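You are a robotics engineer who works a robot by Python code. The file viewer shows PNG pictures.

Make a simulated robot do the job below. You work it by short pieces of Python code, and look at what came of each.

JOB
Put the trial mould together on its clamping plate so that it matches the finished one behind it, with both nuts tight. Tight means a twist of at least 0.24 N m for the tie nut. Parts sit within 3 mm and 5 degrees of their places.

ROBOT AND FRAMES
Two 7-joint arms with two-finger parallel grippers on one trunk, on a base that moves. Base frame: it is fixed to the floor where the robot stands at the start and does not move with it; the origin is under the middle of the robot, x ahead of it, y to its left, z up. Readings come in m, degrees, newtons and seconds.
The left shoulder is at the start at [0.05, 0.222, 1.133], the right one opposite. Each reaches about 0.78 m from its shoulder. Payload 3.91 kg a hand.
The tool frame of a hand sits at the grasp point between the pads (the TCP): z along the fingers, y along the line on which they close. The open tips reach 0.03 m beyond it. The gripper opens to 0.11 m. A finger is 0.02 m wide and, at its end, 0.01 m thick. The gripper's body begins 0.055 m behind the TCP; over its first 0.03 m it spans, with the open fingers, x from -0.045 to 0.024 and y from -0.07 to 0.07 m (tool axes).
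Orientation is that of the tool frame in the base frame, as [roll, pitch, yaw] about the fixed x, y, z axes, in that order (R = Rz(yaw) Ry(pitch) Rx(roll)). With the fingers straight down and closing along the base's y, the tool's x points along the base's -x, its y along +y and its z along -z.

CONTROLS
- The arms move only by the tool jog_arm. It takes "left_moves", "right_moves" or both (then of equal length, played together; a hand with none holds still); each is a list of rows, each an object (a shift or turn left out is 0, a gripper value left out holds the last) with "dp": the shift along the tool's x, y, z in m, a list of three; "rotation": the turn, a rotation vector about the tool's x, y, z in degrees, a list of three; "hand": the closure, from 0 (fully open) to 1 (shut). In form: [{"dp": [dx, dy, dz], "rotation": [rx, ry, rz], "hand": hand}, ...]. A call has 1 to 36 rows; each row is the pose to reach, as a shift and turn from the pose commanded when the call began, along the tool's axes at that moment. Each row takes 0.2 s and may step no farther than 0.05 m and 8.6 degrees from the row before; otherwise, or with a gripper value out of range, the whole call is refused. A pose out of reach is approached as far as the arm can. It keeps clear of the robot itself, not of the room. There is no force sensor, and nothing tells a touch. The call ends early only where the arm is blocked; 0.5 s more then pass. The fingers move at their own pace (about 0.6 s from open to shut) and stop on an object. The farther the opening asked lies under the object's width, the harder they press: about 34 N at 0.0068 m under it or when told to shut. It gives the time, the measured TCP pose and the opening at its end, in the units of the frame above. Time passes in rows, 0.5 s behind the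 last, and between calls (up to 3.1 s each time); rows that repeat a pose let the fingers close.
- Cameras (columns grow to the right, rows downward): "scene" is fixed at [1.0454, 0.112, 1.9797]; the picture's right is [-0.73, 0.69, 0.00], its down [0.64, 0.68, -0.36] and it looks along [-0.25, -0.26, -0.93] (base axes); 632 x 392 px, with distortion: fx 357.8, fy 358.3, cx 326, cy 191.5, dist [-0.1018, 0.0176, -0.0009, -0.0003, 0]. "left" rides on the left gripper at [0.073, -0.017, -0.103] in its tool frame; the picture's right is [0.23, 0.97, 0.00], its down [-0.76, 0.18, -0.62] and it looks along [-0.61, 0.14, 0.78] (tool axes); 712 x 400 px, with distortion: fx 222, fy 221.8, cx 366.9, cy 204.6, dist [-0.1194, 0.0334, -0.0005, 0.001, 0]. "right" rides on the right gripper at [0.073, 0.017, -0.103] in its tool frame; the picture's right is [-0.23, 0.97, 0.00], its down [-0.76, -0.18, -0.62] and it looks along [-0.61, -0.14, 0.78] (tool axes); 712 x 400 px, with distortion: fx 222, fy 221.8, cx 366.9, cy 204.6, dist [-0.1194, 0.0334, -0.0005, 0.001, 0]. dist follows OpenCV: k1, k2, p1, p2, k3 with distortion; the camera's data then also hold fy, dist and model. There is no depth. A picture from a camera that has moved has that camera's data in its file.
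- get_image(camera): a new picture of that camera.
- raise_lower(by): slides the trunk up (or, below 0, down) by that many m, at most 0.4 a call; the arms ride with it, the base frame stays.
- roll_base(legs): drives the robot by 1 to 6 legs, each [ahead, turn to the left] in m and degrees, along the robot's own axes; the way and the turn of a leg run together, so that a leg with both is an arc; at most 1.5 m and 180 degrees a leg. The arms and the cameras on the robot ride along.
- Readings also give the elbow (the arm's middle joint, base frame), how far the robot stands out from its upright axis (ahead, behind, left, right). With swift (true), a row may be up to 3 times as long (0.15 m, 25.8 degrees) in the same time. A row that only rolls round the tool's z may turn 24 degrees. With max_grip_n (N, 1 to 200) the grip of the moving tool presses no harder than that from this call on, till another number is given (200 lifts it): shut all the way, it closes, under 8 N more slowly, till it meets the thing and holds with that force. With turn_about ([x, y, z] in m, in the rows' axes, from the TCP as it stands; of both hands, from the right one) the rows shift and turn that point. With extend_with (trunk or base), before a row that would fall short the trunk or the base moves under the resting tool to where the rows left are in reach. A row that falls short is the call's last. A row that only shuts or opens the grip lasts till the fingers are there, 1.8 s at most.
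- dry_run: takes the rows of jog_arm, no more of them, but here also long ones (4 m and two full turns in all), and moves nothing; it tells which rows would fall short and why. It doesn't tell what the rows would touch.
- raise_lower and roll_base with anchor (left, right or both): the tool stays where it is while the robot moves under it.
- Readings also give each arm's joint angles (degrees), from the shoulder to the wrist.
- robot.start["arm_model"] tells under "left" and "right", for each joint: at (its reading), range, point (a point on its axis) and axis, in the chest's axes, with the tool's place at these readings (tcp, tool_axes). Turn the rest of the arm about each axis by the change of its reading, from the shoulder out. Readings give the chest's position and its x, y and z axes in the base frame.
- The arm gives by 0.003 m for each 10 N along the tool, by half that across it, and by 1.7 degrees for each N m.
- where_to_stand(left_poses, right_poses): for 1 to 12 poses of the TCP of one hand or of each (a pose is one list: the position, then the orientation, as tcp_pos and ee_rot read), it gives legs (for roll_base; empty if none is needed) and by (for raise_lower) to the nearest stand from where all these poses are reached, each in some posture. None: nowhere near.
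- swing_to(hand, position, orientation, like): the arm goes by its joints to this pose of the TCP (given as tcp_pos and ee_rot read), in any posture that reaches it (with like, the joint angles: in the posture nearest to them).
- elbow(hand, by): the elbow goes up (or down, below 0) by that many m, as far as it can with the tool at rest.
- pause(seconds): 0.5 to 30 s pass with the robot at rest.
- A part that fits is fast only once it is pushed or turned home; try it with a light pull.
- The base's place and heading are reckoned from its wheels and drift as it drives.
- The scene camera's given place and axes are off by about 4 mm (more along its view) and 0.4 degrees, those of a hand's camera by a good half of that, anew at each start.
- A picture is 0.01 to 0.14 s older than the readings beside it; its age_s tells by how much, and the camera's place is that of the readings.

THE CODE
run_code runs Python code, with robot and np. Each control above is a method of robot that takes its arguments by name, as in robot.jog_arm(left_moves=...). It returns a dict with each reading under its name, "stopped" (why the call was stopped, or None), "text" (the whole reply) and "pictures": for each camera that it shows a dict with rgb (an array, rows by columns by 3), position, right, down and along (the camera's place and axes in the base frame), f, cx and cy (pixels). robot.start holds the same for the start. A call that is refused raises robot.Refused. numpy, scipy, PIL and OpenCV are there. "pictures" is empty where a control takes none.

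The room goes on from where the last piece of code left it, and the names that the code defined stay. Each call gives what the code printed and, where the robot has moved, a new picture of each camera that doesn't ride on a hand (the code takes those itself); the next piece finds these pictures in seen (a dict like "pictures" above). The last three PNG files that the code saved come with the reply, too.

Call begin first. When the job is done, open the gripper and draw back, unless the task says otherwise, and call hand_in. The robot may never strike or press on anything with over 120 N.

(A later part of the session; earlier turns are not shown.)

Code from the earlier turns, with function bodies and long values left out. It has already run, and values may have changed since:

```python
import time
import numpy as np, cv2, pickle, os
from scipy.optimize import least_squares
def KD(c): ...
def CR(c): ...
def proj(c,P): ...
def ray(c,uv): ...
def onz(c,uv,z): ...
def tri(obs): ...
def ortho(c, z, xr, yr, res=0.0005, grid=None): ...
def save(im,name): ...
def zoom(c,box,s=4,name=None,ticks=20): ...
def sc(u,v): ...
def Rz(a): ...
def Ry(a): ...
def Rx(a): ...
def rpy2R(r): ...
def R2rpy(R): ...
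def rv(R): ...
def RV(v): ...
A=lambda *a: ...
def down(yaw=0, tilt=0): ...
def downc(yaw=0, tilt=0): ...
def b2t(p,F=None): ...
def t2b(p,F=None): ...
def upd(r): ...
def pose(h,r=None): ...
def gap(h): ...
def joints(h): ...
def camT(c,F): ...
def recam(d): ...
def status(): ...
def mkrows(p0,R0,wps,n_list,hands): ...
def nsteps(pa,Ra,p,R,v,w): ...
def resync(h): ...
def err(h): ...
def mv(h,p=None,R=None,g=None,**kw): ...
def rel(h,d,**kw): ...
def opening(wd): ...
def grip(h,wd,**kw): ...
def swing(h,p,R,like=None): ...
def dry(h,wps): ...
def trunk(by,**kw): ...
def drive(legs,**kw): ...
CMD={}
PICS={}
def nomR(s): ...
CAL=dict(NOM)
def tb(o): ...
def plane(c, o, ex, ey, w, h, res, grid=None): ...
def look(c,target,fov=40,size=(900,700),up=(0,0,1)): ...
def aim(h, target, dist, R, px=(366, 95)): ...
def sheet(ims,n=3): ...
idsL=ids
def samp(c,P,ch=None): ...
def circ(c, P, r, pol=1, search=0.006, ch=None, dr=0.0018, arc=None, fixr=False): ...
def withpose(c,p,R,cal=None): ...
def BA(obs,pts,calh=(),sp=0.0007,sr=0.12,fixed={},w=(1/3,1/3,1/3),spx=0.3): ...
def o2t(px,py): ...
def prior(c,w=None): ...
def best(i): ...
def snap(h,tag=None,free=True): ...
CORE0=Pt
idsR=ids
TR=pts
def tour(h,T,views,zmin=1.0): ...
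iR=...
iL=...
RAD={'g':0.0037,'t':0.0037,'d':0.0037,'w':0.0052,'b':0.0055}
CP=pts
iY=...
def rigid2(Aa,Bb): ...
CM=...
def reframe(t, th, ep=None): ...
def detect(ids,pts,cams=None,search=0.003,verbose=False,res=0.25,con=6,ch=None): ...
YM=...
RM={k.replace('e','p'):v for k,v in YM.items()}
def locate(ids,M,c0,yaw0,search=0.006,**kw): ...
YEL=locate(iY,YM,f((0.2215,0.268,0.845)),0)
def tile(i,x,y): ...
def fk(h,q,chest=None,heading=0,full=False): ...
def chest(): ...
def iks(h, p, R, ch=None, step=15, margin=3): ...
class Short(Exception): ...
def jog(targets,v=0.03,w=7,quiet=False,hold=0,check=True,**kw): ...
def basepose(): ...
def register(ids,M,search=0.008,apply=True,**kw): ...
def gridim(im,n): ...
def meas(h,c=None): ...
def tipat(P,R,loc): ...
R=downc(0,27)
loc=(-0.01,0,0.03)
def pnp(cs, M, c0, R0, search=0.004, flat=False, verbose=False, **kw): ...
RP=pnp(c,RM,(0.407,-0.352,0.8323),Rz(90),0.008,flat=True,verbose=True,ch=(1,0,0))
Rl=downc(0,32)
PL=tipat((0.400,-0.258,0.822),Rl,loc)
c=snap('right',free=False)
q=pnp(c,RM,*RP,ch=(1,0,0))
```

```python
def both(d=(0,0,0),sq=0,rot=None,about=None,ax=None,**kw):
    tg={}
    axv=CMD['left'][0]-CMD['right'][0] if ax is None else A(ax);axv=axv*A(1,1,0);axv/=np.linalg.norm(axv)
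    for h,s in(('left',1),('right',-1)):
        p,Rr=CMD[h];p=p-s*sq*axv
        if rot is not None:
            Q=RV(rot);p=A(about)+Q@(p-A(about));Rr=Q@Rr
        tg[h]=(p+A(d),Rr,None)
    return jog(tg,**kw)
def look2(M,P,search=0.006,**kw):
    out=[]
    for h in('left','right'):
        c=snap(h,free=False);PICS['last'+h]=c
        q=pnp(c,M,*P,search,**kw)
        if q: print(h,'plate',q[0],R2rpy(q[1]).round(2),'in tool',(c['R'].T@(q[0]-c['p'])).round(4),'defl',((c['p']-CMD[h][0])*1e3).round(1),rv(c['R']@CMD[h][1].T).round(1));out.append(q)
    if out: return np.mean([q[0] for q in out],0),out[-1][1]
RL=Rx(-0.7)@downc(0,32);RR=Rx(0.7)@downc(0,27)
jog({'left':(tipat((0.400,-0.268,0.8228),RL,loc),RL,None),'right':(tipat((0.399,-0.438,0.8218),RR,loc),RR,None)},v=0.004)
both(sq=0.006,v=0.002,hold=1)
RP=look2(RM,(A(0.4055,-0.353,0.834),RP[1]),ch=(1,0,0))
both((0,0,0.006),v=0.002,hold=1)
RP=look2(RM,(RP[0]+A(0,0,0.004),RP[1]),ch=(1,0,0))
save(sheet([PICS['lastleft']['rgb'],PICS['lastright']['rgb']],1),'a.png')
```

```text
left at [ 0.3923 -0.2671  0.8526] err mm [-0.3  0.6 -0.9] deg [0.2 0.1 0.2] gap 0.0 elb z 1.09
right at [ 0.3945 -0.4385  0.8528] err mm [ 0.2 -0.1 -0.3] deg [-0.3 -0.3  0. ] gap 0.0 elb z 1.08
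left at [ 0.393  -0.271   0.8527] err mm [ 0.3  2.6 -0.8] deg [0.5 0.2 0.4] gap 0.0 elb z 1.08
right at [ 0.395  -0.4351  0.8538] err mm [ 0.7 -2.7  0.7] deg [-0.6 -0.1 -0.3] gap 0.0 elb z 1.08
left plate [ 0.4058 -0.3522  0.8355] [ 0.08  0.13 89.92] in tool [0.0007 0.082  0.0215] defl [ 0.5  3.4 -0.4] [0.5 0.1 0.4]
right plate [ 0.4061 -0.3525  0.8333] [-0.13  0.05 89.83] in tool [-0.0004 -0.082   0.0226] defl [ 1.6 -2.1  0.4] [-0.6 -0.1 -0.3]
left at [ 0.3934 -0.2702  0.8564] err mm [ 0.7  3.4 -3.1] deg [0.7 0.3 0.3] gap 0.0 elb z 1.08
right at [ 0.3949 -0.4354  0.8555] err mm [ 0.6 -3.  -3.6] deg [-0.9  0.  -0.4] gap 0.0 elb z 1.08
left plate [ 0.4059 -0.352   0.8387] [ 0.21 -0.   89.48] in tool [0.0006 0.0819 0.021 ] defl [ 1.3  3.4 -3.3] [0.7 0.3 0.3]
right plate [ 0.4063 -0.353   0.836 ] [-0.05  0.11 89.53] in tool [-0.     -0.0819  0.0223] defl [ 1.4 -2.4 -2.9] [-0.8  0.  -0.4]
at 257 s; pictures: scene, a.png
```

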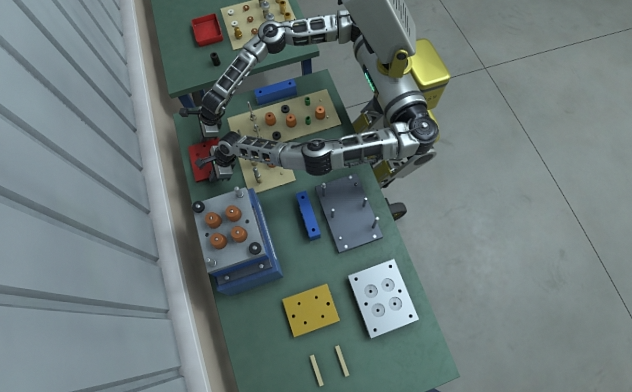

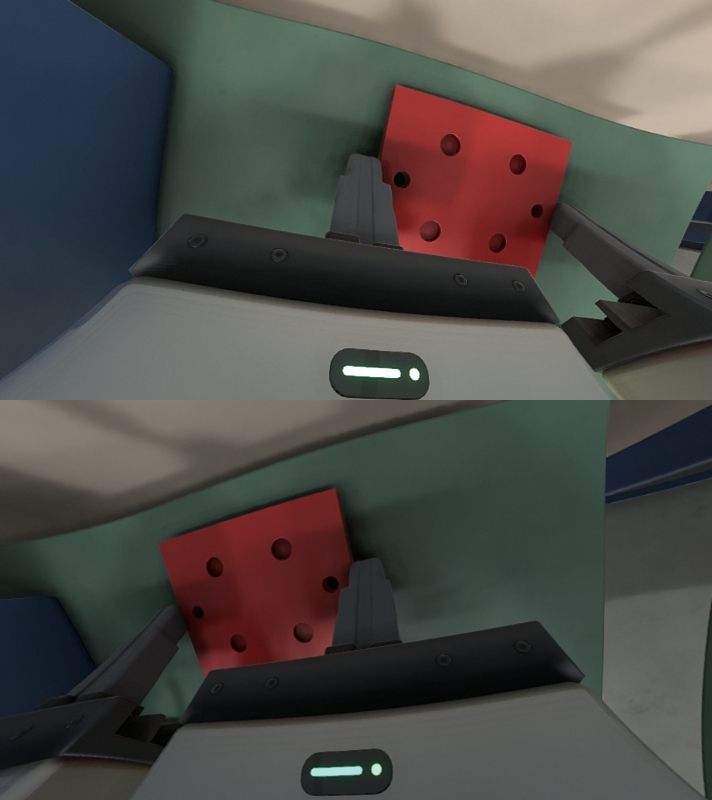

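```python
both(sq=0.002,v=0.002)
both((0,0,0.006),v=0.002,hold=1)
RP=look2(RM,(RP[0]+A(0,0,0.006),RP[1]),ch=(1,0,0))
upd(robot.pause(seconds=15))
RP=look2(RM,RP,ch=(1,0,0))
both((0,0.01,0),v=0.01,quiet=True);both((0,-0.01,0),v=0.01,quiet=True);both((-0.015,0,0),v=0.015,quiet=True);both((0.015,0,0),v=0.015)
RP=look2(RM,RP,ch=(1,0,0))
```

```text
left at [ 0.3947 -0.2705  0.855 ] err mm [ 2.   5.1 -4.5] deg [0.8 0.3 0.3] gap 0.0 elb z 1.08
right at [ 0.3971 -0.4359  0.8556] err mm [ 2.9 -5.5 -3.5] deg [-1.   0.2 -0.4] gap 0.0 elb z 1.08
left at [ 0.3934 -0.271   0.8621] err mm [ 0.8  4.6 -3.4] deg [0.8 0.3 0.3] gap 0.0 elb z 1.09
right at [ 0.396  -0.4345  0.8635] err mm [ 1.8 -4.1 -1.6] deg [-1.   0.  -0.3] gap 0.0 elb z 1.08
left plate [ 0.4071 -0.3531  0.8441] [ 0.2   0.25 89.97] in tool [0.001  0.082  0.0213] defl [ 1.8  4.4 -3.8] [0.8 0.3 0.4]
right plate [ 0.4068 -0.3531  0.8434] [-0.21  0.25 89.99] in tool [-0.0005 -0.0819  0.022 ] defl [ 2.5 -4.4 -1.5] [-0.9 -0.  -0.4]
left plate [ 0.4071 -0.3528  0.8443] [ 0.23  0.26 89.92] in tool [0.0011 0.0819 0.0212] defl [ 1.8  4.6 -3.7] [0.8 0.2 0.4]
right plate [ 0.4068 -0.3528  0.8435] [-0.13  0.2  89.94] in tool [-0.0004 -0.0819  0.0221] defl [ 2.4 -4.1 -1.3] [-1.  -0.  -0.4]
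left at [ 0.3936 -0.2701  0.8634] err mm [ 1.   5.6 -2.1] deg [0.8 0.4 0.3] gap 0.0 elb z 1.09
right at [ 0.3948 -0.434   0.8623] err mm [ 0.6 -3.6 -2.8] deg [-0.9  0.2 -0.4] gap 0.0 elb z 1.09
left plate [ 0.4068 -0.3522  0.8456] [ 0.51 -0.47 89.66] in tool [0.0004 0.0819 0.0216] defl [ 1.9  5.3 -1.7] [0.7 0.4 0.4]
right plate [ 0.4056 -0.3522  0.8432] [ 0.22 -0.49 89.7 ] in tool [ 0.0001 -0.0818  0.0214] defl [ 1.  -3.5 -2.5] [-0.9  0.2 -0.5]
at 276 s; pictures: scene
```

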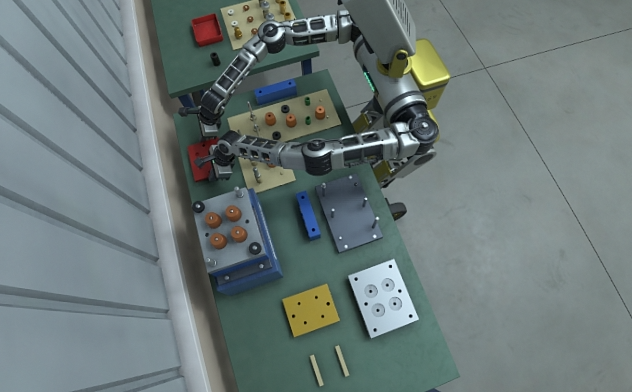

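```python
def ride(fn,*a,**kw):
    # trunk or base move: carry the commanded poses along rigidly
    old=dict(CMD);c0,h0=chest();p0={h:pose(h) for h in old}
    r=fn(*a,**kw)
    if not r['stopped']:
        c1,h1=chest();Q=Rz(h1-h0)
        for h in old: CMD[h]=(c1+Q@(old[h][0]-c0),Q@old[h][1])
    return r
z0=chest()[0][2]
ride(trunk,0.02);print(chest())
RP=look2(RM,(RP[0]+A(0,0,chest()[0][2]-z0),RP[1]),ch=(1,0,0))
```

```text
(array([-0.2793, -0.2953,  1.1104]), np.float64(0.2934120148438879))
left plate [ 0.4067 -0.3516  0.8645] [ 0.29 -0.1  89.73] in tool [0.0007 0.082  0.0214] defl [ 1.9  4.8 -2.8] [0.8 0.2 0.4]
right plate [ 0.4075 -0.3522  0.863 ] [ 0.1  -0.15 89.78] in tool [-0.0002 -0.0819  0.0219] defl [ 3.2 -4.6 -2. ] [-0.8  0.  -0.4]
at 277 s; pictures: scene
```

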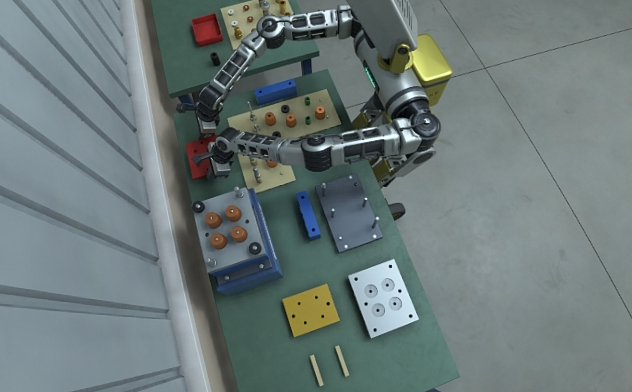

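```python
def ridep(fn,*a,**kw):
    global RP
    c0,h0=chest();r=ride(fn,*a,**kw);c1,h1=chest();Q=Rz(h1-h0)
    RP=(c1+Q@(RP[0]-c0),Q@RP[1]);return r
ridep(drive,[[-0.02,0]]);print(chest())
RP=look2(RM,RP,ch=(1,0,0))
```

```text
(array([-0.2993, -0.2961,  1.1105]), np.float64(0.09341201484388861))
left plate [ 0.3853 -0.352   0.8658] [ 0.28 -0.1  89.71] in tool [0.0007 0.082  0.0214] defl [ 0.5  7.6 -1.6] [0.8 0.2 0.6]
right plate [ 0.3856 -0.3518  0.8644] [-0.06 -0.15 89.71] in tool [-0.0002 -0.0819  0.022 ] defl [ 1.7 -1.  -0.6] [-0.9 -0.1 -0.2]
at 278 s; pictures: scene
```

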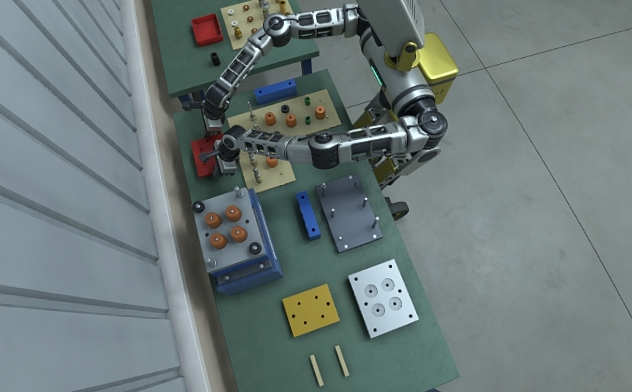

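```python
for h in CMD: CMD[h]=(CMD[h][0]+A(0,0.0033,0),Rz(0.2)@CMD[h][1])
def ride(fn,*a,**kw):
    old=dict(CMD);p0={h:pose(h) for h in old}
    r=fn(*a,**kw)
    p1={h:pose(h) for h in old}
    Q=Rz(np.mean([rv(p1[h][1]@p0[h][1].T)[2] for h in old]))
    m0=np.mean([p0[h][0] for h in old],0);m1=np.mean([p1[h][0] for h in old],0)
    f=lambda P:(m1+Q@(P[0]-m0),Q@P[1])
    if not r['stopped']:
        for h in old: CMD[h]=f(old[h])
    return f
RP=ride(trunk,0.115)(RP)
RP=look2(RM,RP,ch=(1,0,0))
if RP[0][2]>0.97:
    RP=ride(drive,[[-0.28,0]])(RP)
    RP=look2(RM,RP,ch=(1,0,0))
status()
save(sheet([PICS['lastleft']['rgb'],PICS['lastright']['rgb']],1),'a.png')
```

```text
left plate [ 0.3871 -0.3523  0.978 ] [ 0.46 -0.33 89.73] in tool [0.0005 0.0821 0.0216] defl [ 1.3  4.1 -1.6] [0.8 0.3 0.4]
right plate [ 0.3859 -0.3527  0.9763] [ 0.15 -0.15 89.63] in tool [-0.0001 -0.082   0.0219] defl [ 0.9 -5.3 -1.3] [-0.9  0.1 -0.5]
left plate [ 0.1046 -0.3529  0.9789] [ 0.42 -0.18 89.69] in tool [0.0003 0.0817 0.0212] defl [ 1.1  4.1 -1.6] [0.8 0.2 0.4]
right plate [ 0.1039 -0.3533  0.9777] [ 0.06 -0.45 89.61] in tool [-0.0001 -0.0821  0.0222] defl [ 0.8 -5.1 -0.2] [-0.9  0.  -0.5]
left [ 0.0919 -0.2715  0.9963] z [ 0.527  0.006 -0.85 ] y [ 0.01  -1.    -0.001] gap 0.0 q [  92.3   -3.2 -116.4   40.1  -93.1   52.5   51.4] elb [-0.237 -0.11   1.226]
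right [ 0.0926 -0.4356  0.997 ] z [ 0.452 -0.005 -0.892] y [-0.005 -1.     0.003] gap 0.0 q [  90.6   15.2 -105.6   50.4  -97.7   57.3   41.7] elb [-0.238 -0.578  1.221]
base [-0.5846 -0.3026] 0.69 chest [-0.5806 -0.2988  1.2229] out [0.713, 0.293, 0.293, 0.352] t 282.1
at 282 s; pictures: scene, a.png
```

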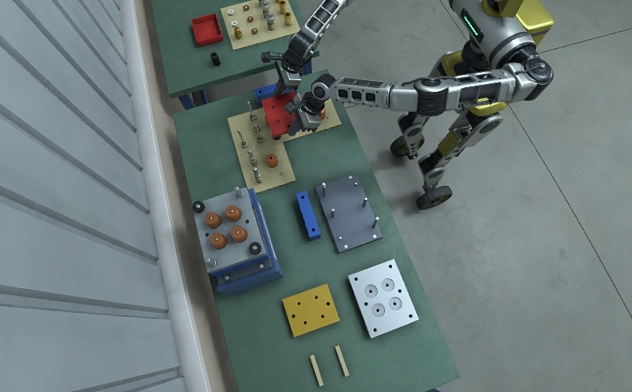

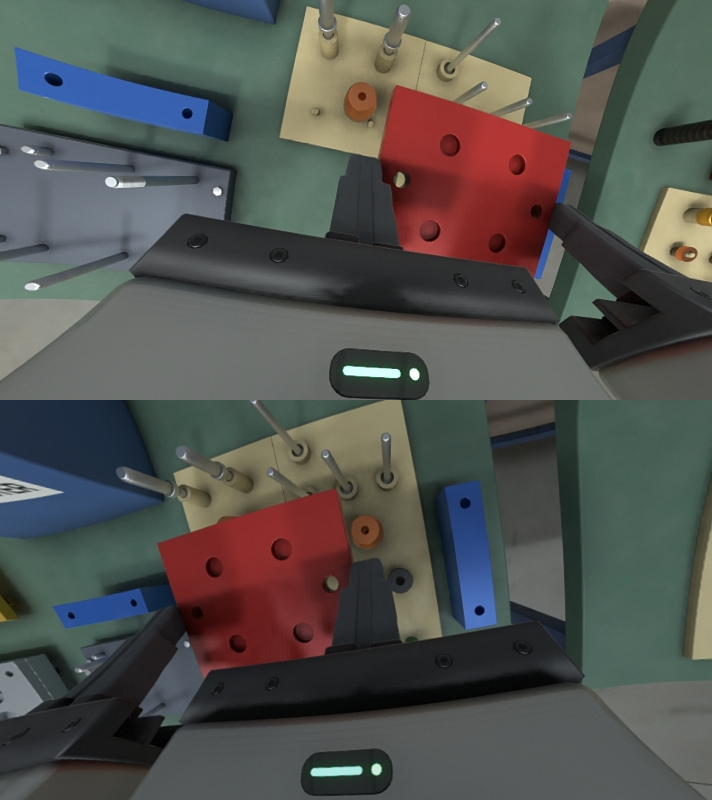

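```python
d=A(-0.104,0.124,0)
both(d*A(0.5,0.0,0),v=0.006);both(d*A(0.5,1,0),v=0.006)
RP=look2(RM,(RP[0]+d,RP[1]),ch=(1,0,0))
RP=ride(trunk,-0.115)(RP)
RP=look2(RM,RP,ch=(1,0,0))
register([PICS['lastleft']['id']],CM,0.010,apply=False,verbose=True)
save(sheet([PICS['lastleft']['rgb'],PICS['lastright']['rgb']],1),'a.png')
```

```text
left at [ 0.0384 -0.2723  0.998 ] err mm [-0.8  3.1 -0.5] deg [1.  0.3 0.3] gap 0.0 elb z 1.26
right at [ 0.0399 -0.4359  0.9973] err mm [-0.7 -5.7 -0.7] deg [-1.1  0.1 -0.5] gap 0.0 elb z 1.24
left at [-0.014  -0.1481  0.9963] err mm [-1.2  3.4 -2.2] deg [1.  0.4 0.5] gap 0.0 elb z 1.28
right at [-0.0116 -0.3119  0.9966] err mm [-0.2 -5.6 -1.4] deg [-1.1  0.1 -0.5] gap 0.0 elb z 1.24
left plate [-0.0006 -0.2298  0.9783] [ 1.03 -0.11 89.69] in tool [0.0002 0.0822 0.0216] defl [-0.3  3.6 -1.6] [0.9 0.3 0.5]
right plate [-0.0007 -0.2302  0.9769] [ 0.63 -0.5  89.75] in tool [-0.0001 -0.0819  0.022 ] defl [ 0.3 -5.7 -0.8] [-1.1  0.1 -0.5]
left plate [-0.0004 -0.2296  0.8644] [ 0.99 -0.16 89.85] in tool [0.0004 0.082  0.0216] defl [ 0.   3.5 -1.4] [0.9 0.4 0.6]
right plate [-0.0013 -0.2293  0.8622] [ 0.65 -0.52 89.75] in tool [-0.0002 -0.082   0.0221] defl [ 0.1 -5.1 -1.4] [-1.1 -0.  -0.5]
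111  w2 r5.4 w4 r5.2
111  w2 r5.4 w4 r5.1
111  w2 r5.4 w4 r5.2
register [ 0.0022 -0.0017] yaw -0.18 n 2 / 2 res 0.39
at 292 s; pictures: scene, a.png
```

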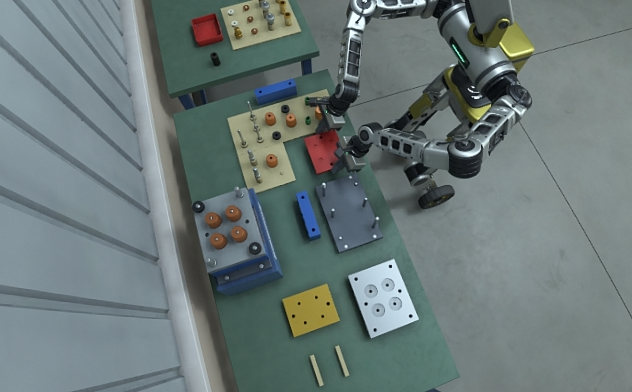

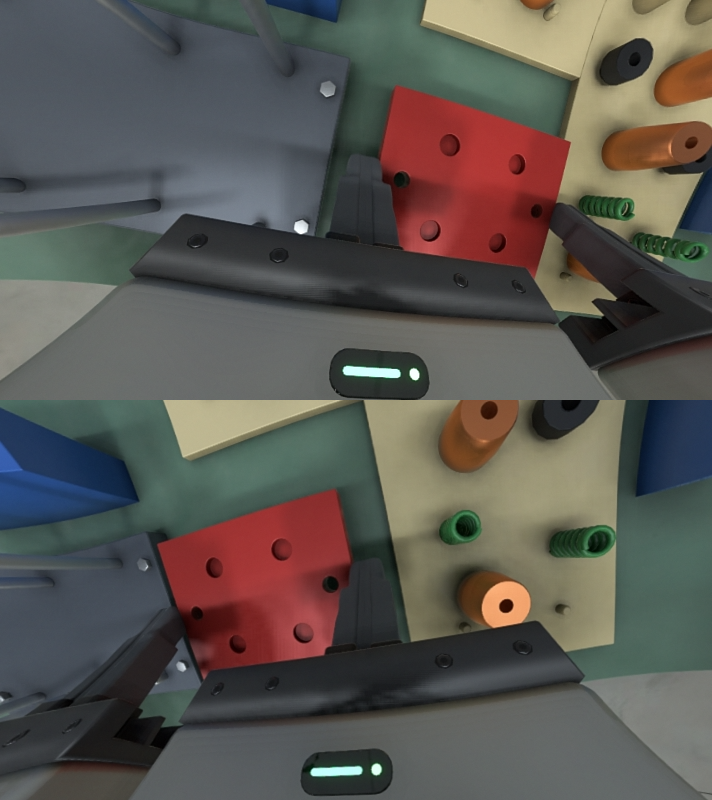

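```python
both((0,0,-0.012),v=0.004)
RP=(RP[0]+A(0,0,-0.012),RP[1])
ctr=A(0,-0.229,0.85)
for k in range(3):
    both(rot=(0,0,15),about=ctr,v=0.004,w=2.5)
    RP=look2(RM,(RP[0],Rz(15)@RP[1]),ch=(1,0,0))
status()
save(sheet([PICS['lastleft']['rgb'],PICS['lastright']['rgb']],1),'a.png')
```

```text
left at [-0.0128 -0.1478  0.8715] err mm [ 0.2  3.5 -0.9] deg [1.  0.4 0.4] gap 0.0 elb z 1.16
right at [-0.013  -0.3122  0.8701] err mm [-1.3 -6.1 -1.9] deg [-1.1  0.  -0.6] gap 0.0 elb z 1.12
left at [-0.0356 -0.1553  0.8701] err mm [-2.9  2.  -2.3] deg [0.9 0.2 0.3] gap 0.0 elb z 1.16
right at [ 0.0098 -0.3139  0.8698] err mm [ 1.2 -7.5 -2.2] deg [-1.   0.1 -0.5] gap 0.0 elb z 1.11
left plate [-0.0014 -0.2311  0.8516] [  1.2   -0.58 104.43] in tool [-0.0003  0.0821  0.0222] defl [-1.7  2.1 -1.5] [0.9 0.1 0.4]
right plate [-0.0008 -0.2306  0.8507] [  1.19  -1.03 104.4 ] in tool [ 0.0005 -0.082   0.0219] defl [ 1.4 -6.  -1.6] [-1.   0.1 -0.5]
left at [-0.0528 -0.1669  0.8709] err mm [-2.6  1.3 -1.5] deg [0.7 0.4 0.3] gap 0.0 elb z 1.16
right at [ 0.0308 -0.3082  0.8697] err mm [ 2.4 -6.6 -2.3] deg [-0.9 -0.3 -0.3] gap 0.0 elb z 1.10
left plate [-0.001  -0.2306  0.8528] [  1.29  -0.09 119.43] in tool [0.0002 0.0819 0.0212] defl [-2.2  2.3 -1.5] [0.7 0.4 0.4]
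right plate [-0.0009 -0.2311  0.8501] [  1.22  -0.47 119.5 ] in tool [ 0.0001 -0.0821  0.0228] defl [ 2.5 -5.9 -1.3] [-0.8 -0.3 -0.3]
left at [-0.0686 -0.1813  0.8704] err mm [-4.4  2.  -2. ] deg [0.5 0.7 0.5] gap 0.0 elb z 1.15
right at [ 0.0481 -0.2983  0.8699] err mm [ 1.9 -6.6 -2.1] deg [-0.6 -0.3 -0.7] gap 0.0 elb z 1.08
left plate [-0.0022 -0.231   0.852 ] [  1.47  -0.02 133.8 ] in tool [-0.0007  0.082   0.0209] defl [-3.9  2.1 -2.2] [0.5 0.7 0.5]
right plate [-0.0015 -0.2314  0.8499] [  1.48  -0.35 133.73] in tool [ 0.0004 -0.0821  0.0235] defl [ 2.  -5.9 -1.4] [-0.6 -0.3 -0.7]
left [-0.0686 -0.1813  0.8704] z [ 0.368  0.379 -0.849] y [ 0.714 -0.7   -0.003] gap 0.0 q [ 100.4   14.9 -118.7   90.4 -107.9   80.7  124.5] elb [-0.246 -0.018  1.152]
right [ 0.0481 -0.2983  0.8699] z [ 0.321  0.317 -0.893] y [ 0.7   -0.714 -0.002] gap 0.0 q [ 85.6   7.6 -97.4  50.2 -87.5  54.3  -1.6] elb [-0.232 -0.539  1.084]
base [-0.5813 -0.2979] 0.39 chest [-0.583  -0.3     1.1099] out [0.676, 0.293, 0.35, 0.309] t 297.9
at 298 s; pictures: scene, a.png
```

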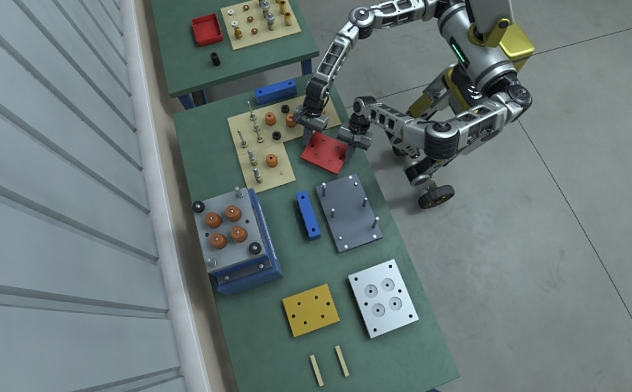

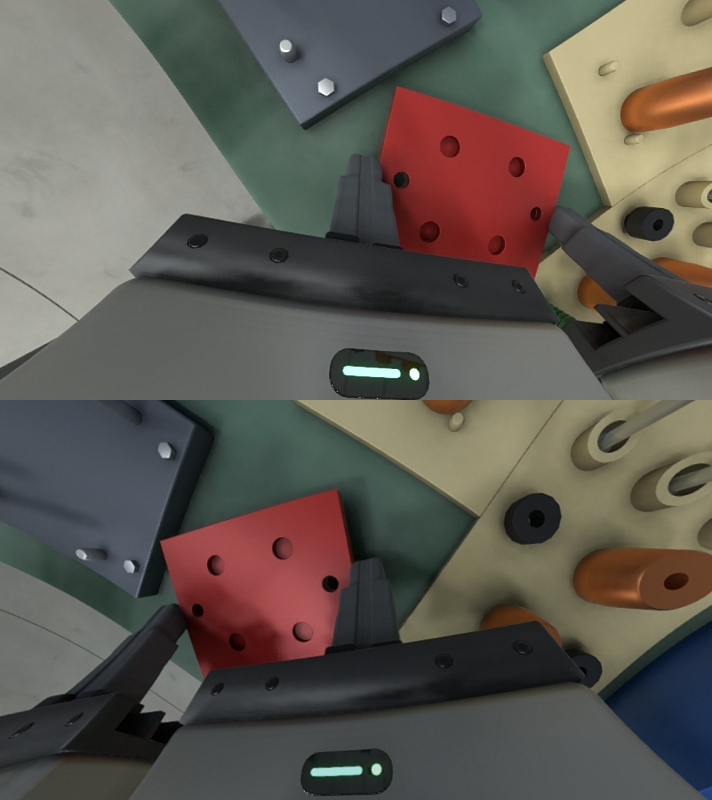

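```python
both((0,0,-0.0195),v=0.002,hold=1)
RP=look2(RM,(RP[0]+A(0,0,-0.017),RP[1]),ch=(1,0,0))
both(sq=-0.012,v=0.003)
both((0,0,0.10),v=0.02)
RP=look2(RM,RP,ch=(1,0,0))
both((0,0,0.10),sq=-0.03,v=0.03)
status()
```

```text
left at [-0.0666 -0.1822  0.8532] err mm [-2.4  1.   0.3] deg [0.5 0.5 0.5] gap 0.0 elb z 1.14
right at [ 0.0491 -0.2995  0.8541] err mm [ 2.9 -7.8  1.6] deg [-0.5 -0.5 -0.6] gap 0.0 elb z 1.08
left plate [-0.0006 -0.2316  0.8349] [  0.12   0.11 133.81] in tool [-0.0007  0.0819  0.0207] defl [-2.2  1.5 -0.1] [0.5 0.5 0.5]
right plate [ 0.     -0.2327  0.8331] [  0.2   -0.3  133.76] in tool [ 0.0003 -0.0821  0.0236] defl [ 3.5 -7.3  1.5] [-0.5 -0.5 -0.6]
left at [-0.0742 -0.1768  0.8539] err mm [-1.5 -1.9  1. ] deg [-0.1 -0.1  0. ] gap 0.0 elb z 1.15
right at [ 0.0538 -0.3006  0.8542] err mm [-1.  -0.4  1.7] deg [-0.1 -0.1  0.1] gap 0.0 elb z 1.07
left at [-0.0748 -0.1776  0.9521] err mm [-2.1 -2.7 -0.8] deg [-0.1  0.1  0.1] gap 0.0 elb z 1.20
right at [ 0.0546 -0.3007  0.9521] err mm [-0.1 -0.5 -0.4] deg [-0.1 -0.1  0.1] gap 0.0 elb z 1.12
left plate [-0.0018 -0.2318  0.8343] [ -0.26   0.27 134.55] in tool [-0.053   0.0885  0.1079] defl [-1.4 -2.2 -0.1] [-0.1  0.   0.2]
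right plate [-0.0018 -0.2318  0.8316] [  0.63  -0.09 134.67] in tool [-0.0475 -0.0873  0.1122] defl [ 0.2 -0.3 -0.4] [-0.  -0.1  0. ]
left at [-0.093  -0.1561  1.0527] err mm [ 1.1 -2.3 -0.2] deg [-0.2 -0.   0.1] gap 0.0 elb z 1.25
right at [ 0.0763 -0.3208  1.0525] err mm [0.2 0.4 0. ] deg [-0.1 -0.1  0.1] gap 0.0 elb z 1.17
left [-0.093  -0.1561  1.0527] z [ 0.381  0.367 -0.849] y [ 0.71  -0.704  0.015] gap 0.0 q [ 121.6   24.3 -109.    98.6  -91.9   93.8  113.6] elb [-0.292  0.028  1.248]
right [ 0.0763 -0.3208  1.0525] z [ 0.313  0.329 -0.891] y [ 0.71  -0.704 -0.011] gap 0.0 q [101.5   1.3 -88.2  29.8 -78.1  75.  -15.8] elb [-0.239 -0.509  1.166]
base [-0.5813 -0.2979] 0.39 chest [-0.5832 -0.2999  1.1047] out [0.705, 0.293, 0.392, 0.293] t 305.4
at 305 s; pictures: scene
```

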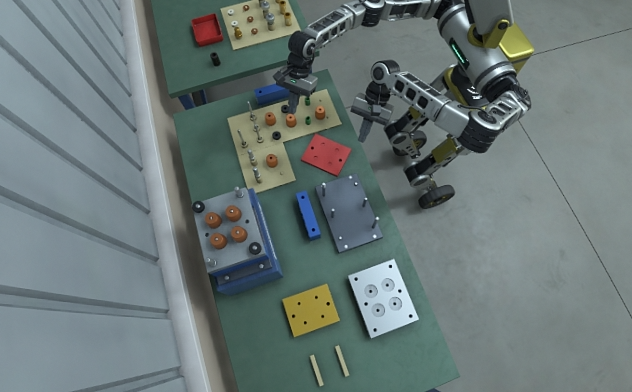

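```python
ZT=0.8213
# true heights: clamping top ZT+0.018
ZC=ZT+0.018
obsA=detect(idsL,{k:v for k,v in CORE0.items()},None,0.003)
obsB=detect(iR+iL,CP,None,0.003,res=0.15)
obsC_=detect(idsR,{('b'+k if k[0]=='b' else 'e'+k):v for k,v in TR.items() if k[0] in 'bc'},None,0.002,res=0.15)
obsD=detect(iY,{k+'y':YEL[0]+Rz(YEL[1])@v for k,v in YM.items()},None,0.002)
allp=dict(CORE0);allp.update(CP);allp.update({('b'+k if k[0]=='b' else 'e'+k):v for k,v in TR.items() if k[0] in 'bc'});allp.update({k+'y':YEL[0]+Rz(YEL[1])@v for k,v in YM.items()})
t0=time.time()
cal,cams,Pt=BA(obsA+[o for o in obsB if o[1][0] in 'wbd']+obsC_+obsD,allp,['left','right'])
print(time.time()-t0)
for k in Pt:print(k,Pt[k])
```

```text
BA px median 0.07 max 4.43 cost 63.4
left [-1.41  3.33  1.9  -0.02 -0.1   0.06] +- [0.49 0.49 1.02 0.09 0.1  0.11]
right [ 1.11 -0.35  0.84  0.03  0.02 -0.12] +- [0.48 0.42 1.01 0.08 0.09 0.1 ]
48.417344093322754
c0 [0.0584 0.38   0.8598]
c1 [0.0563 0.3    0.8599]
c2 [0.0583 0.2199 0.8598]
c3 [-0.0577  0.38    0.8598]
c4 [-0.0558  0.3     0.8599]
c5 [-0.0577  0.2199  0.8599]
dF [0.0579 0.08   0.8531]
dN [-0.0583 -0.0799  0.8528]
w1 [0.05   0.1112 0.8452]
w2 [ 0.0497 -0.1113  0.8453]
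w3 [-0.0501  0.1113  0.8451]
w4 [-0.0502 -0.1111  0.845 ]
b1 [0.1331 0.032  0.8771]
b2 [ 0.1309 -0.0842  0.8772]
bbf [ 0.151  -0.5365  0.8775]
bbn [ 0.035  -0.5366  0.8774]
ecA [ 0.1468 -0.4286  0.8694]
ecB [ 0.0764 -0.3957  0.8694]
ecC [-0.0364 -0.3916  0.8696]
ecD [ 0.1893 -0.2612  0.8695]
h0y [0.2765 0.2599 0.8443]
h1y [0.1641 0.2599 0.8443]
e0y [0.2484 0.29   0.8442]
e1y [0.2484 0.2298 0.8444]
e2y [0.1923 0.29   0.844 ]
e3y [0.1923 0.2298 0.8443]
at 305 s; pictures: none, as the robot has not moved
```

```python
CAL['left']=(cal['left'][0],cal['left'][1]+A(0,0,0.0004));CAL['right']=cal['right']
LM={k:(CM[k] if k in CM else None) for k in CM}
LM.update(b1=Pt['b1'],b2=Pt['b2'],bf=Pt['bbf'],bn=Pt['bbn'])
COREP={k:Pt[k] for k in CORE0}
pickle.dump(dict(CAL=CAL,TR=TR,LM=LM),open('state.pkl','wb'))
jog({'left':(A(-0.15,-0.10,1.12),downc(0),None),'right':(A(-0.15,-0.48,1.12),downc(0),None)})
print(basepose())
drive([[0,47.5],[0.27,0],[0,-47.9]]);status()
```

```text
left at [-0.1496 -0.1013  1.1202] err mm [ 0.4 -1.3  0.2] deg [-0.4  0.  -0.1] gap 0.0 elb z 1.23
right at [-0.1515 -0.4816  1.1198] err mm [-1.5 -1.6 -0.2] deg [ 0.2 -0.2  0.2] gap 0.0 elb z 1.23
(array([-0.5824, -0.3001]), np.float64(0.39341201484388577))
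left [0.0346 0.1015 1.1207] z [ 0.002 -0.004 -1.   ] y [-0.009 -1.     0.003] gap 0.0 q [122.   41.3 -95.8  92.1 -65.1 104.1  52.3] elb [-0.149  0.312  1.229]
right [ 0.0307 -0.2785  1.1192] z [ 0.  0. -1.] y [-0.009 -1.    -0.   ] gap 0.0 q [122.1  40.5 -95.8  92.9 -64.6 103.7  54.7] elb [-0.147 -0.492  1.233]
base [-0.3989 -0.0906] -0.01 chest [-0.4004 -0.0933  1.1071] out [0.535, 0.293, 0.469, 0.466] t 314.4
at 314 s; pictures: scene
```

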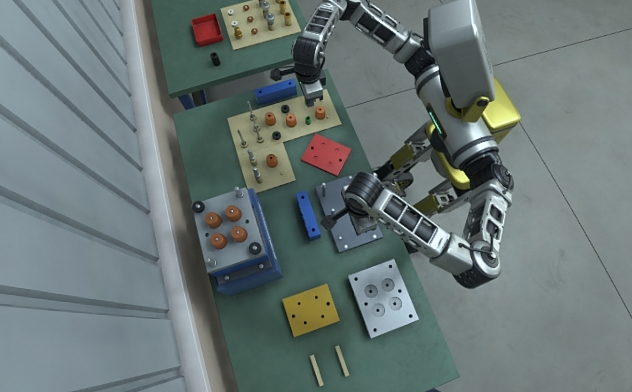

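```python
mv('left',A(0.02,0.08,1.06),downc(0),opening(0.04));a=snap('left')
mv('right',A(0.02,-0.14,1.05),downc(0),opening(0.04));b=snap('right')
register([a['id'],b['id']],LM,0.012,verbose=True)
def refine(c,M=None,search=0.002,verbose=False,sp=0.7,sr=0.08):
    # camera pose refined on fixed landmarks
    M=M or LM;p0,R0=c['p'],c['R'];d=c
    for s in(search,0.0008):
        obs=[]
        for n,P in M.items():
            uv=proj(d,P)[0]
            if not(8<uv[0]<704 and 8<uv[1]<330) or (A(P)-d['position'])@d['along']<0.05: continue
            f=circ(d,P,RAD[n[0]],1 if n[0] in 'bchkep' else -1,s,dr=0.0015)
            if f and f['res']<0.2 and f['con']>6 and abs(f['r']-RAD[n[0]])<0.0007: obs.append((n,f['uv']))
        if not obs: print('refine: nothing');return c
        def mk(x): return withpose(c,p0+x[:3]/1e3,RV(x[3:])@R0)
        def fun(x):
            e=(proj(mk(x),[M[n] for n,uv in obs])-A([uv for n,uv in obs])).ravel()/0.3
            return np.r_[np.sign(e)*np.sqrt(4*np.log1p(e*e/4)),x[:3]/sp,x[3:]/sr]
        s_=least_squares(fun,np.zeros(6));d=mk(s_.x)
    if verbose: print('refine',c['h'],s_.x.round(2),[n for n,uv in obs],'px',np.abs(proj(d,[M[n] for n,uv in obs])-A([uv for n,uv in obs])).max().round(2))
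    return d
a=refine(PICS[a['id']],verbose=True);b=refine(PICS[b['id']],verbose=True)
RP=pnp(b,RM,(-0.002,-0.232,0.8333),Rz(-45.4),0.008,flat=True,verbose=True,ch=(1,0,0))
pnp(b,RM,*RP,verbose=True,ch=(1,0,0))
save(sheet([a['rgb'],b['rgb']],1),'a.png')
def sidegrip(c,yaw,half,w,ztip,clear=0,lean=0.7,tilt=0,cam=(1,1)):
    out={}
    for h,s,k in(('left',1,cam[0]),('right',-1,cam[1])):
        Rr=Rz(yaw)@Rx(-s*lean)@(downc(0,tilt) if k else down(0,tilt))
        C=A(c[0],c[1],ztip)+Rz(yaw)@A(0,s*(half+clear),0)
        yl=np.sign(Rr[:,1]@(Rz(yaw)@A(0,-s,0)))
        out[h]=(C-Rr@A(0,yl*(w/2+0.009),0.03),Rr,None)
    return out
tg=sidegrip(RP[0],R2rpy(RP[1])[2],0.059,0.04,0.95,0.008)
print(tg)
print(robot.dry_run(**{h+'_moves':mkrows(*CMD[h],[tg[h][:2]],[8],[None]) for h in tg})['text'])
```

```text
left at [0.0201 0.0801 1.0591] err mm [ 0.1  0.1 -0.9] deg [-0.1 -0.1 -0.1] gap 0.0401 elb z 1.21
right at [ 0.0211 -0.1385  1.0497] err mm [ 1.1  1.5 -0.3] deg [-0.2  0.1 -0.2] gap 0.0401 elb z 1.22
123  gF r3.6 tF r3.9 tN r4.3 dF r3.6 dN r3.8 w1 r5.1 w3 r5.3 w4 r5.1 b1 r5.5 b2 r5.4
124  gF r3.7 gN r3.9 tF r4.0 tN r3.6 dF r3.7 dN r3.7 w1 r5.2 w2 r5.1 w3 r5.1 w4 r5.1 b1 r5.4 b2 r5.5
123  gF r3.6 tF r3.9 tN r4.3 dF r3.6 dN r3.8 w1 r5.1 w3 r5.3 w4 r5.1 b1 r5.5 b2 r5.4
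124  gF r3.6 gN r3.9 tF r4.0 tN r3.6 dF r3.7 dN r3.7 w1 r5.2 w2 r5.1 w3 r5.1 w4 r5.0 b1 r5.4 b2 r5.5
123  gF r3.6 tF r3.9 tN r4.3 dF r3.6 dN r3.8 w1 r5.1 w3 r5.3 w4 r5.1 b1 r5.5 b2 r5.4
124  gF r3.7 gN r3.9 tF r4.0 tN r3.6 dF r3.7 dN r3.7 w1 r5.2 w2 r5.1 w3 r5.1 w4 r5.1 b1 r5.4 b2 r5.5
register [-0.0012 -0.0013] yaw 0.02 n 22 / 22 res 0.41
refine left [-0.27 -0.49 -0.41  0.01 -0.02 -0.01] ['gF', 'tF', 'tN', 'dF', 'dN', 'w1', 'w3', 'w4', 'b1', 'b2'] px 0.47
refine right [ 0.06  0.35  0.17 -0.03 -0.03 -0.  ] ['gF', 'gN', 'tF', 'tN', 'dF', 'dN', 'w1', 'w2', 'w3', 'w4', 'b1', 'b2'] px 0.36
pnp [-0.0029 -0.2289  0.8333] rpy [  0.    0.  -45.4] ['h0', 'h1', 'p0', 'p1', 'p2', 'p3'] px 0.07
pnp [-0.0028 -0.2288  0.8336] rpy [  0.04  -0.13 -45.37] ['h0', 'h1', 'p0', 'p1', 'p2', 'p3'] px 0.04
{'left': (array([ 0.0658, -0.1612,  0.9796]), array([[ 0.7021, -0.712 , -0.0087],
       [-0.7121, -0.702 , -0.0086],
       [-0.    ,  0.0122, -0.9999]]), None), 'right': (array([-0.0715, -0.2966,  0.9796]), array([[ 0.7021, -0.712 ,  0.0087],
       [-0.7121, -0.702 ,  0.0086],
       [ 0.    , -0.0122, -0.9999]]), None)}
every row is in reach
at 317 s; pictures: scene, a.png
```

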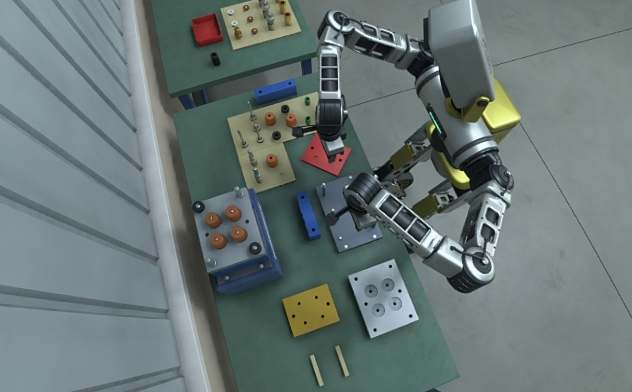

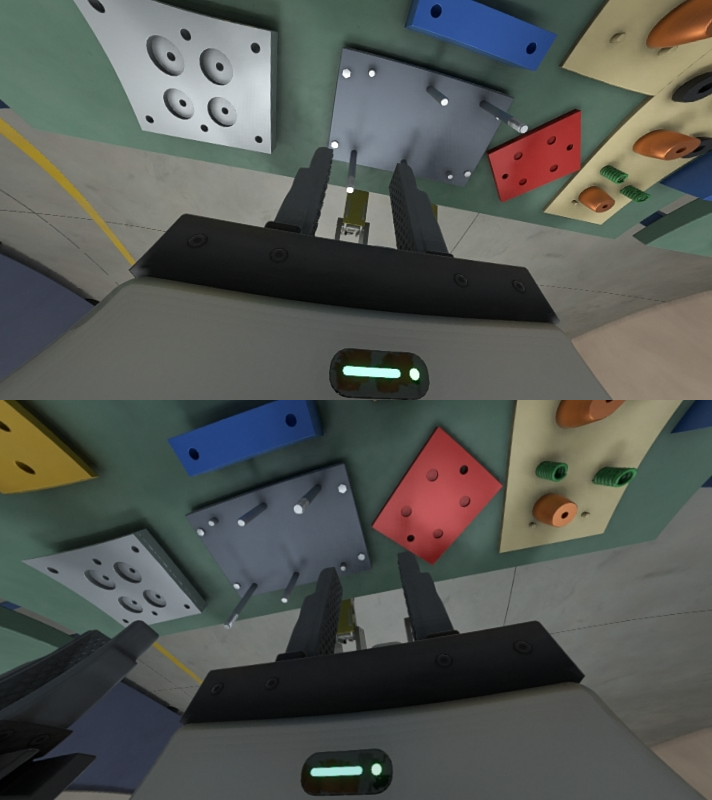

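```python
yaw=R2rpy(RP[1])[2]
def dry2(tg,n=8): return robot.dry_run(**{h+'_moves':mkrows(*CMD[h],[tg[h][:2]],[n],[None]) for h in tg})['text']
print(dry2(sidegrip(RP[0],yaw,0.059,0.0,0.95,-0.005)))
tg=sidegrip(RP[0],yaw,0.059,0.04,1.0,0.008)
mv('right',tg['right'][0],tg['right'][1]);mv('left',tg['left'][0],tg['left'][1])
jog(sidegrip(RP[0],yaw,0.059,0.04,0.87,0.008),v=0.02);status()
print(dry2(sidegrip(RP[0],yaw,0.059,0.0,0.87,-0.005)))
RPm=look2(RM,RP,ch=(1,0,0))
save(sheet([PICS['lastleft']['rgb'],PICS['lastright']['rgb']],1),'a.png')
```

```text
every row is in reach
right at [-0.07   -0.2968  1.0306] err mm [ 1.4 -0.2  1. ] deg [ 0.3 -0.  -0.2] gap 0.0401 elb z 1.20
left at [ 0.0622 -0.1607  1.0295] err mm [-3.6  0.5 -0.1] deg [ 0.1  0.2 -0.2] gap 0.0401 elb z 1.19
left at [ 0.0647 -0.1621  0.8989] err mm [-1.1 -0.9 -0.7] deg [ 0.1  0.2 -0.2] gap 0.0401 elb z 1.13
right at [-0.0731 -0.2952  0.8989] err mm [-1.7  1.3 -0.7] deg [ 0.1  0.1 -0.1] gap 0.0401 elb z 1.16
left [ 0.0647 -0.1621  0.8989] z [-0.012 -0.007 -1.   ] y [-0.715 -0.699  0.014] gap 0.0401 q [  94.6   -2.5 -101.5   67.8  -80.5   80.9   23.5] elb [-0.052  0.1    1.132]
right [-0.0731 -0.2952  0.8989] z [ 0.006  0.011 -1.   ] y [-0.713 -0.701 -0.012] gap 0.0401 q [ 108.    58.  -115.6  131.6  -89.8   75.5  116.8] elb [-0.183 -0.556  1.155]
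base [-0.3977 -0.0893] -0.02 chest [-0.3986 -0.0904  1.1121] out [0.555, 0.293, 0.293, 0.531] t 323.8
every row is in reach
left plate [-0.003  -0.229   0.8332] [ -0.33   0.04 -45.43] in tool [0.0005 0.0945 0.0669] defl [-0.8 -0.8 -0.9] [ 0.1  0.2 -0.2]
right plate [-0.0029 -0.2283  0.8346] [  0.21   0.05 -45.48] in tool [ 0.0011 -0.0952  0.0655] defl [-0.6  1.7 -0.8] [ 0.1  0.1 -0.2]
at 324 s; pictures: scene, a.png
```

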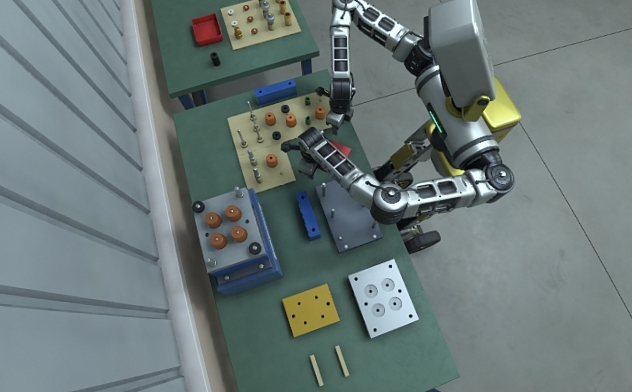

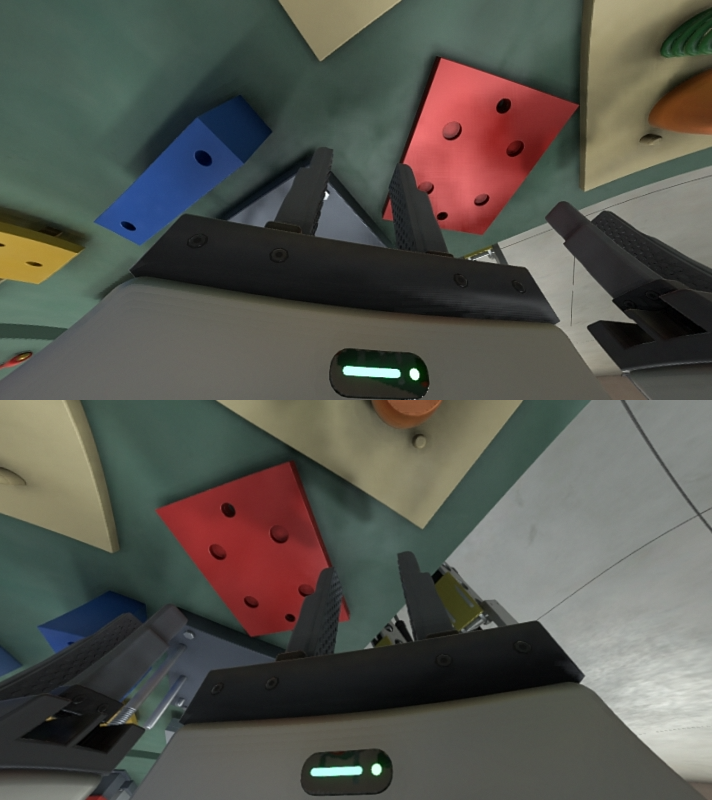

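```python
jog(sidegrip(RP[0],yaw,0.059,0.04,ZT+0.0018,0.006),v=0.008)
both(sq=0.0105,v=0.002,hold=1)
RP=look2(RM,RP,ch=(1,0,0))
both((0,0,0.008),v=0.002,hold=1)
RP=look2(RM,(RP[0]+A(0,0,0.005),RP[1]),ch=(1,0,0))
save(sheet([PICS['lastleft']['rgb'],PICS['lastright']['rgb']],1),'a.png')
```

```text
left at [ 0.0637 -0.1607  0.852 ] err mm [-0.6  2.  -0.7] deg [ 0.1  0.2 -0.1] gap 0.0401 elb z 1.10
right at [-0.071  -0.2954  0.8524] err mm [-0.9 -0.3 -0.3] deg [ 0.1  0.1 -0.1] gap 0.0401 elb z 1.14
left at [ 0.0604 -0.1664  0.8519] err mm [ 3.6  3.6 -0.8] deg [ 0.6 -0.7  0.3] gap 0.0386 elb z 1.11
right at [-0.0662 -0.2896  0.853 ] err mm [-3.6 -1.8  0.3] deg [-0.3  0.6 -0.2] gap 0.0383 elb z 1.14
left plate [-0.0018 -0.2282  0.8336] [ -0.14  -0.01 -45.54] in tool [-0.0001  0.0883  0.0186] defl [ 3.9  4.  -0.2] [ 0.6 -0.7  0.3]
right plate [-0.0024 -0.2278  0.833 ] [  0.13  -0.03 -45.73] in tool [-0.0004 -0.0882  0.0195] defl [-2.6 -2.  -0.1] [-0.4  0.7 -0.3]
left at [ 0.0607 -0.1671  0.8592] err mm [ 3.9  3.  -1.5] deg [ 0.7 -0.7  0.2] gap 0.0386 elb z 1.11
right at [-0.0644 -0.2892  0.8579] err mm [-1.9 -1.4 -2.8] deg [-0.5  1.1 -0.2] gap 0.0389 elb z 1.14
left plate [-0.0014 -0.2285  0.8399] [  0.34  -0.   -45.55] in tool [0.0001 0.088  0.0186] defl [ 4.   3.5 -1.7] [ 0.7 -0.8  0.2]
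right plate [-0.0018 -0.2275  0.8401] [  0.24   0.25 -45.55] in tool [-0.0003 -0.0878  0.018 ] defl [-1.6 -1.4 -2. ] [-0.5  1.  -0.2]
at 328 s; pictures: scene, a.png
```

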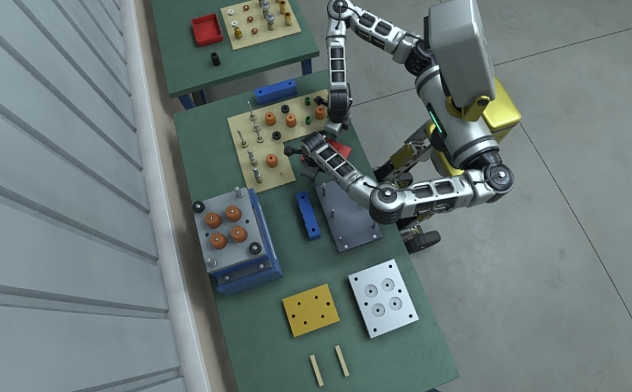

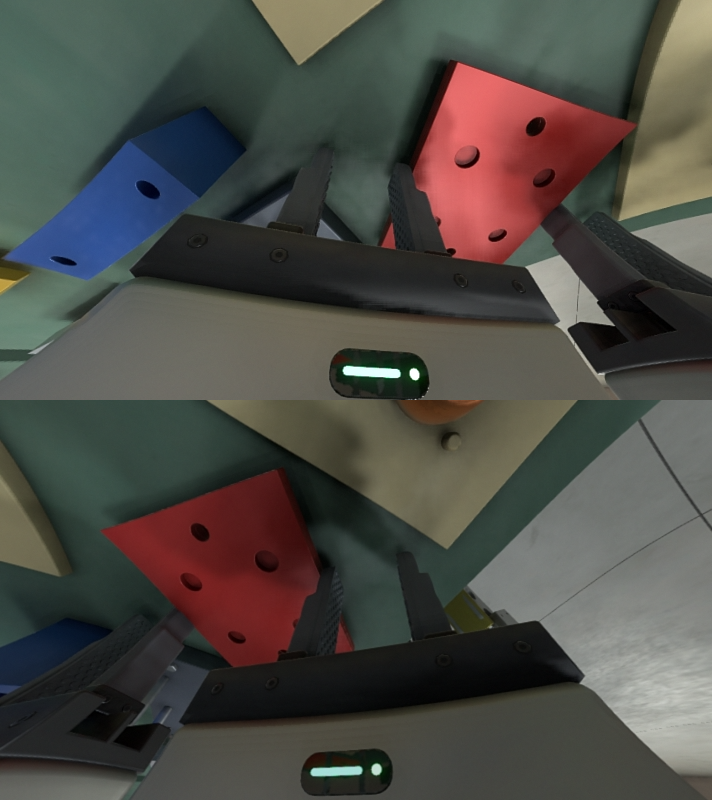

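```python
both(sq=0.0007,v=0.002,quiet=True)
both((0,0,0.02),v=0.005,quiet=True)
both(rot=(0,0,20),about=RP[0],v=0.005,w=2.5,quiet=True)
RP=look2(RM,(RP[0]+A(0,0,0.02),Rz(20)@RP[1]),ch=(1,0,0))
both((0,0,0.11),v=0.008,quiet=True)
RP=look2(RM,(RP[0]+A(0,0,0.11),RP[1]),ch=(1,0,0))
a=-R2rpy(RP[1])[2]
both(rot=(0,0,a),about=RP[0],v=0.005,w=2.5,quiet=True)
RP=look2(RM,(RP[0],Rz(a)@RP[1]),ch=(1,0,0))
d=A(-RP[0][0],-RP[0][1],0)
both(d,v=0.007)
RP=look2(RM,(RP[0]+d,RP[1]),ch=(1,0,0));status()
save(sheet([PICS['lastleft']['rgb'],PICS['lastright']['rgb']],1),'a.png')
```

```text
left plate [-0.0017 -0.228   0.859 ] [  0.35   0.27 -25.87] in tool [-0.0001  0.0879  0.0186] defl [ 2.7  5.2 -1.7] [ 1.4 -0.8  0. ]
right plate [-0.0027 -0.2279  0.8602] [  0.91   0.13 -25.92] in tool [-0.0001 -0.0878  0.0183] defl [-2.1 -2.6 -1.4] [-1.   0.9 -0.1]
left plate [-0.0008 -0.2272  0.9694] [ -0.6    0.23 -25.93] in tool [-0.0002  0.0876  0.0174] defl [ 3.6  5.9 -2.8] [ 1.3 -0.6  0.1]
right plate [-0.0024 -0.2279  0.9694] [ -0.41   0.23 -26.09] in tool [-0.0001 -0.088   0.0195] defl [-2.3 -2.7 -1.2] [-0.9  0.7 -0.3]
left plate [-0.0012 -0.228   0.9699] [-0.76 -0.    0.09] in tool [-0.0001  0.0879  0.018 ] defl [ 0.7  5.9 -1.7] [ 1.5 -0.2 -0.2]
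right plate [-0.001  -0.2285  0.97  ] [-0.33  0.13  0.1 ] in tool [-0.0003 -0.0877  0.0192] defl [ 0.1 -3.5 -1. ] [-1.   0.1 -0.5]
left at [0.0001 0.088  0.9898] err mm [ 1.7  6.1 -0.9] deg [ 1.2  0.  -0.2] gap 0.0383 elb z 1.18
right at [-0.0001 -0.0887  0.9887] err mm [-0.5 -4.3 -2. ] deg [-1.1  0.1 -0.4] gap 0.0382 elb z 1.21
left plate [0.0009 0.0007 0.9701] [-0.13  0.06  0.12] in tool [0.     0.0879 0.0184] defl [ 1.6  6.4 -1.5] [ 1.2 -0.  -0.2]
right plate [-0.0005 -0.0008  0.9701] [-0.06  0.27  0.25] in tool [-0.0001 -0.0875  0.0186] defl [-0.5 -3.9 -1.4] [-1.1  0.1 -0.4]
left [0.0001 0.088  0.9898] z [-0.     0.009 -1.   ] y [ 0.008 -1.    -0.009] gap 0.0383 q [ 111.1   47.2 -101.6  112.9  -75.6   88.7   64.6] elb [-0.142  0.333  1.18 ]
right [-0.0001 -0.0887  0.9887] z [-0.002 -0.007 -1.   ] y [ 0.005 -1.     0.007] gap 0.0382 q [ 111.8   13.7 -101.8   96.1  -69.5   82.2   78.4] elb [-0.076 -0.365  1.213]
base [-0.3977 -0.0893] -0.02 chest [-0.3983 -0.0915  1.1089] out [0.499, 0.293, 0.491, 0.331] t 344.7
at 345 s; pictures: scene, a.png
```

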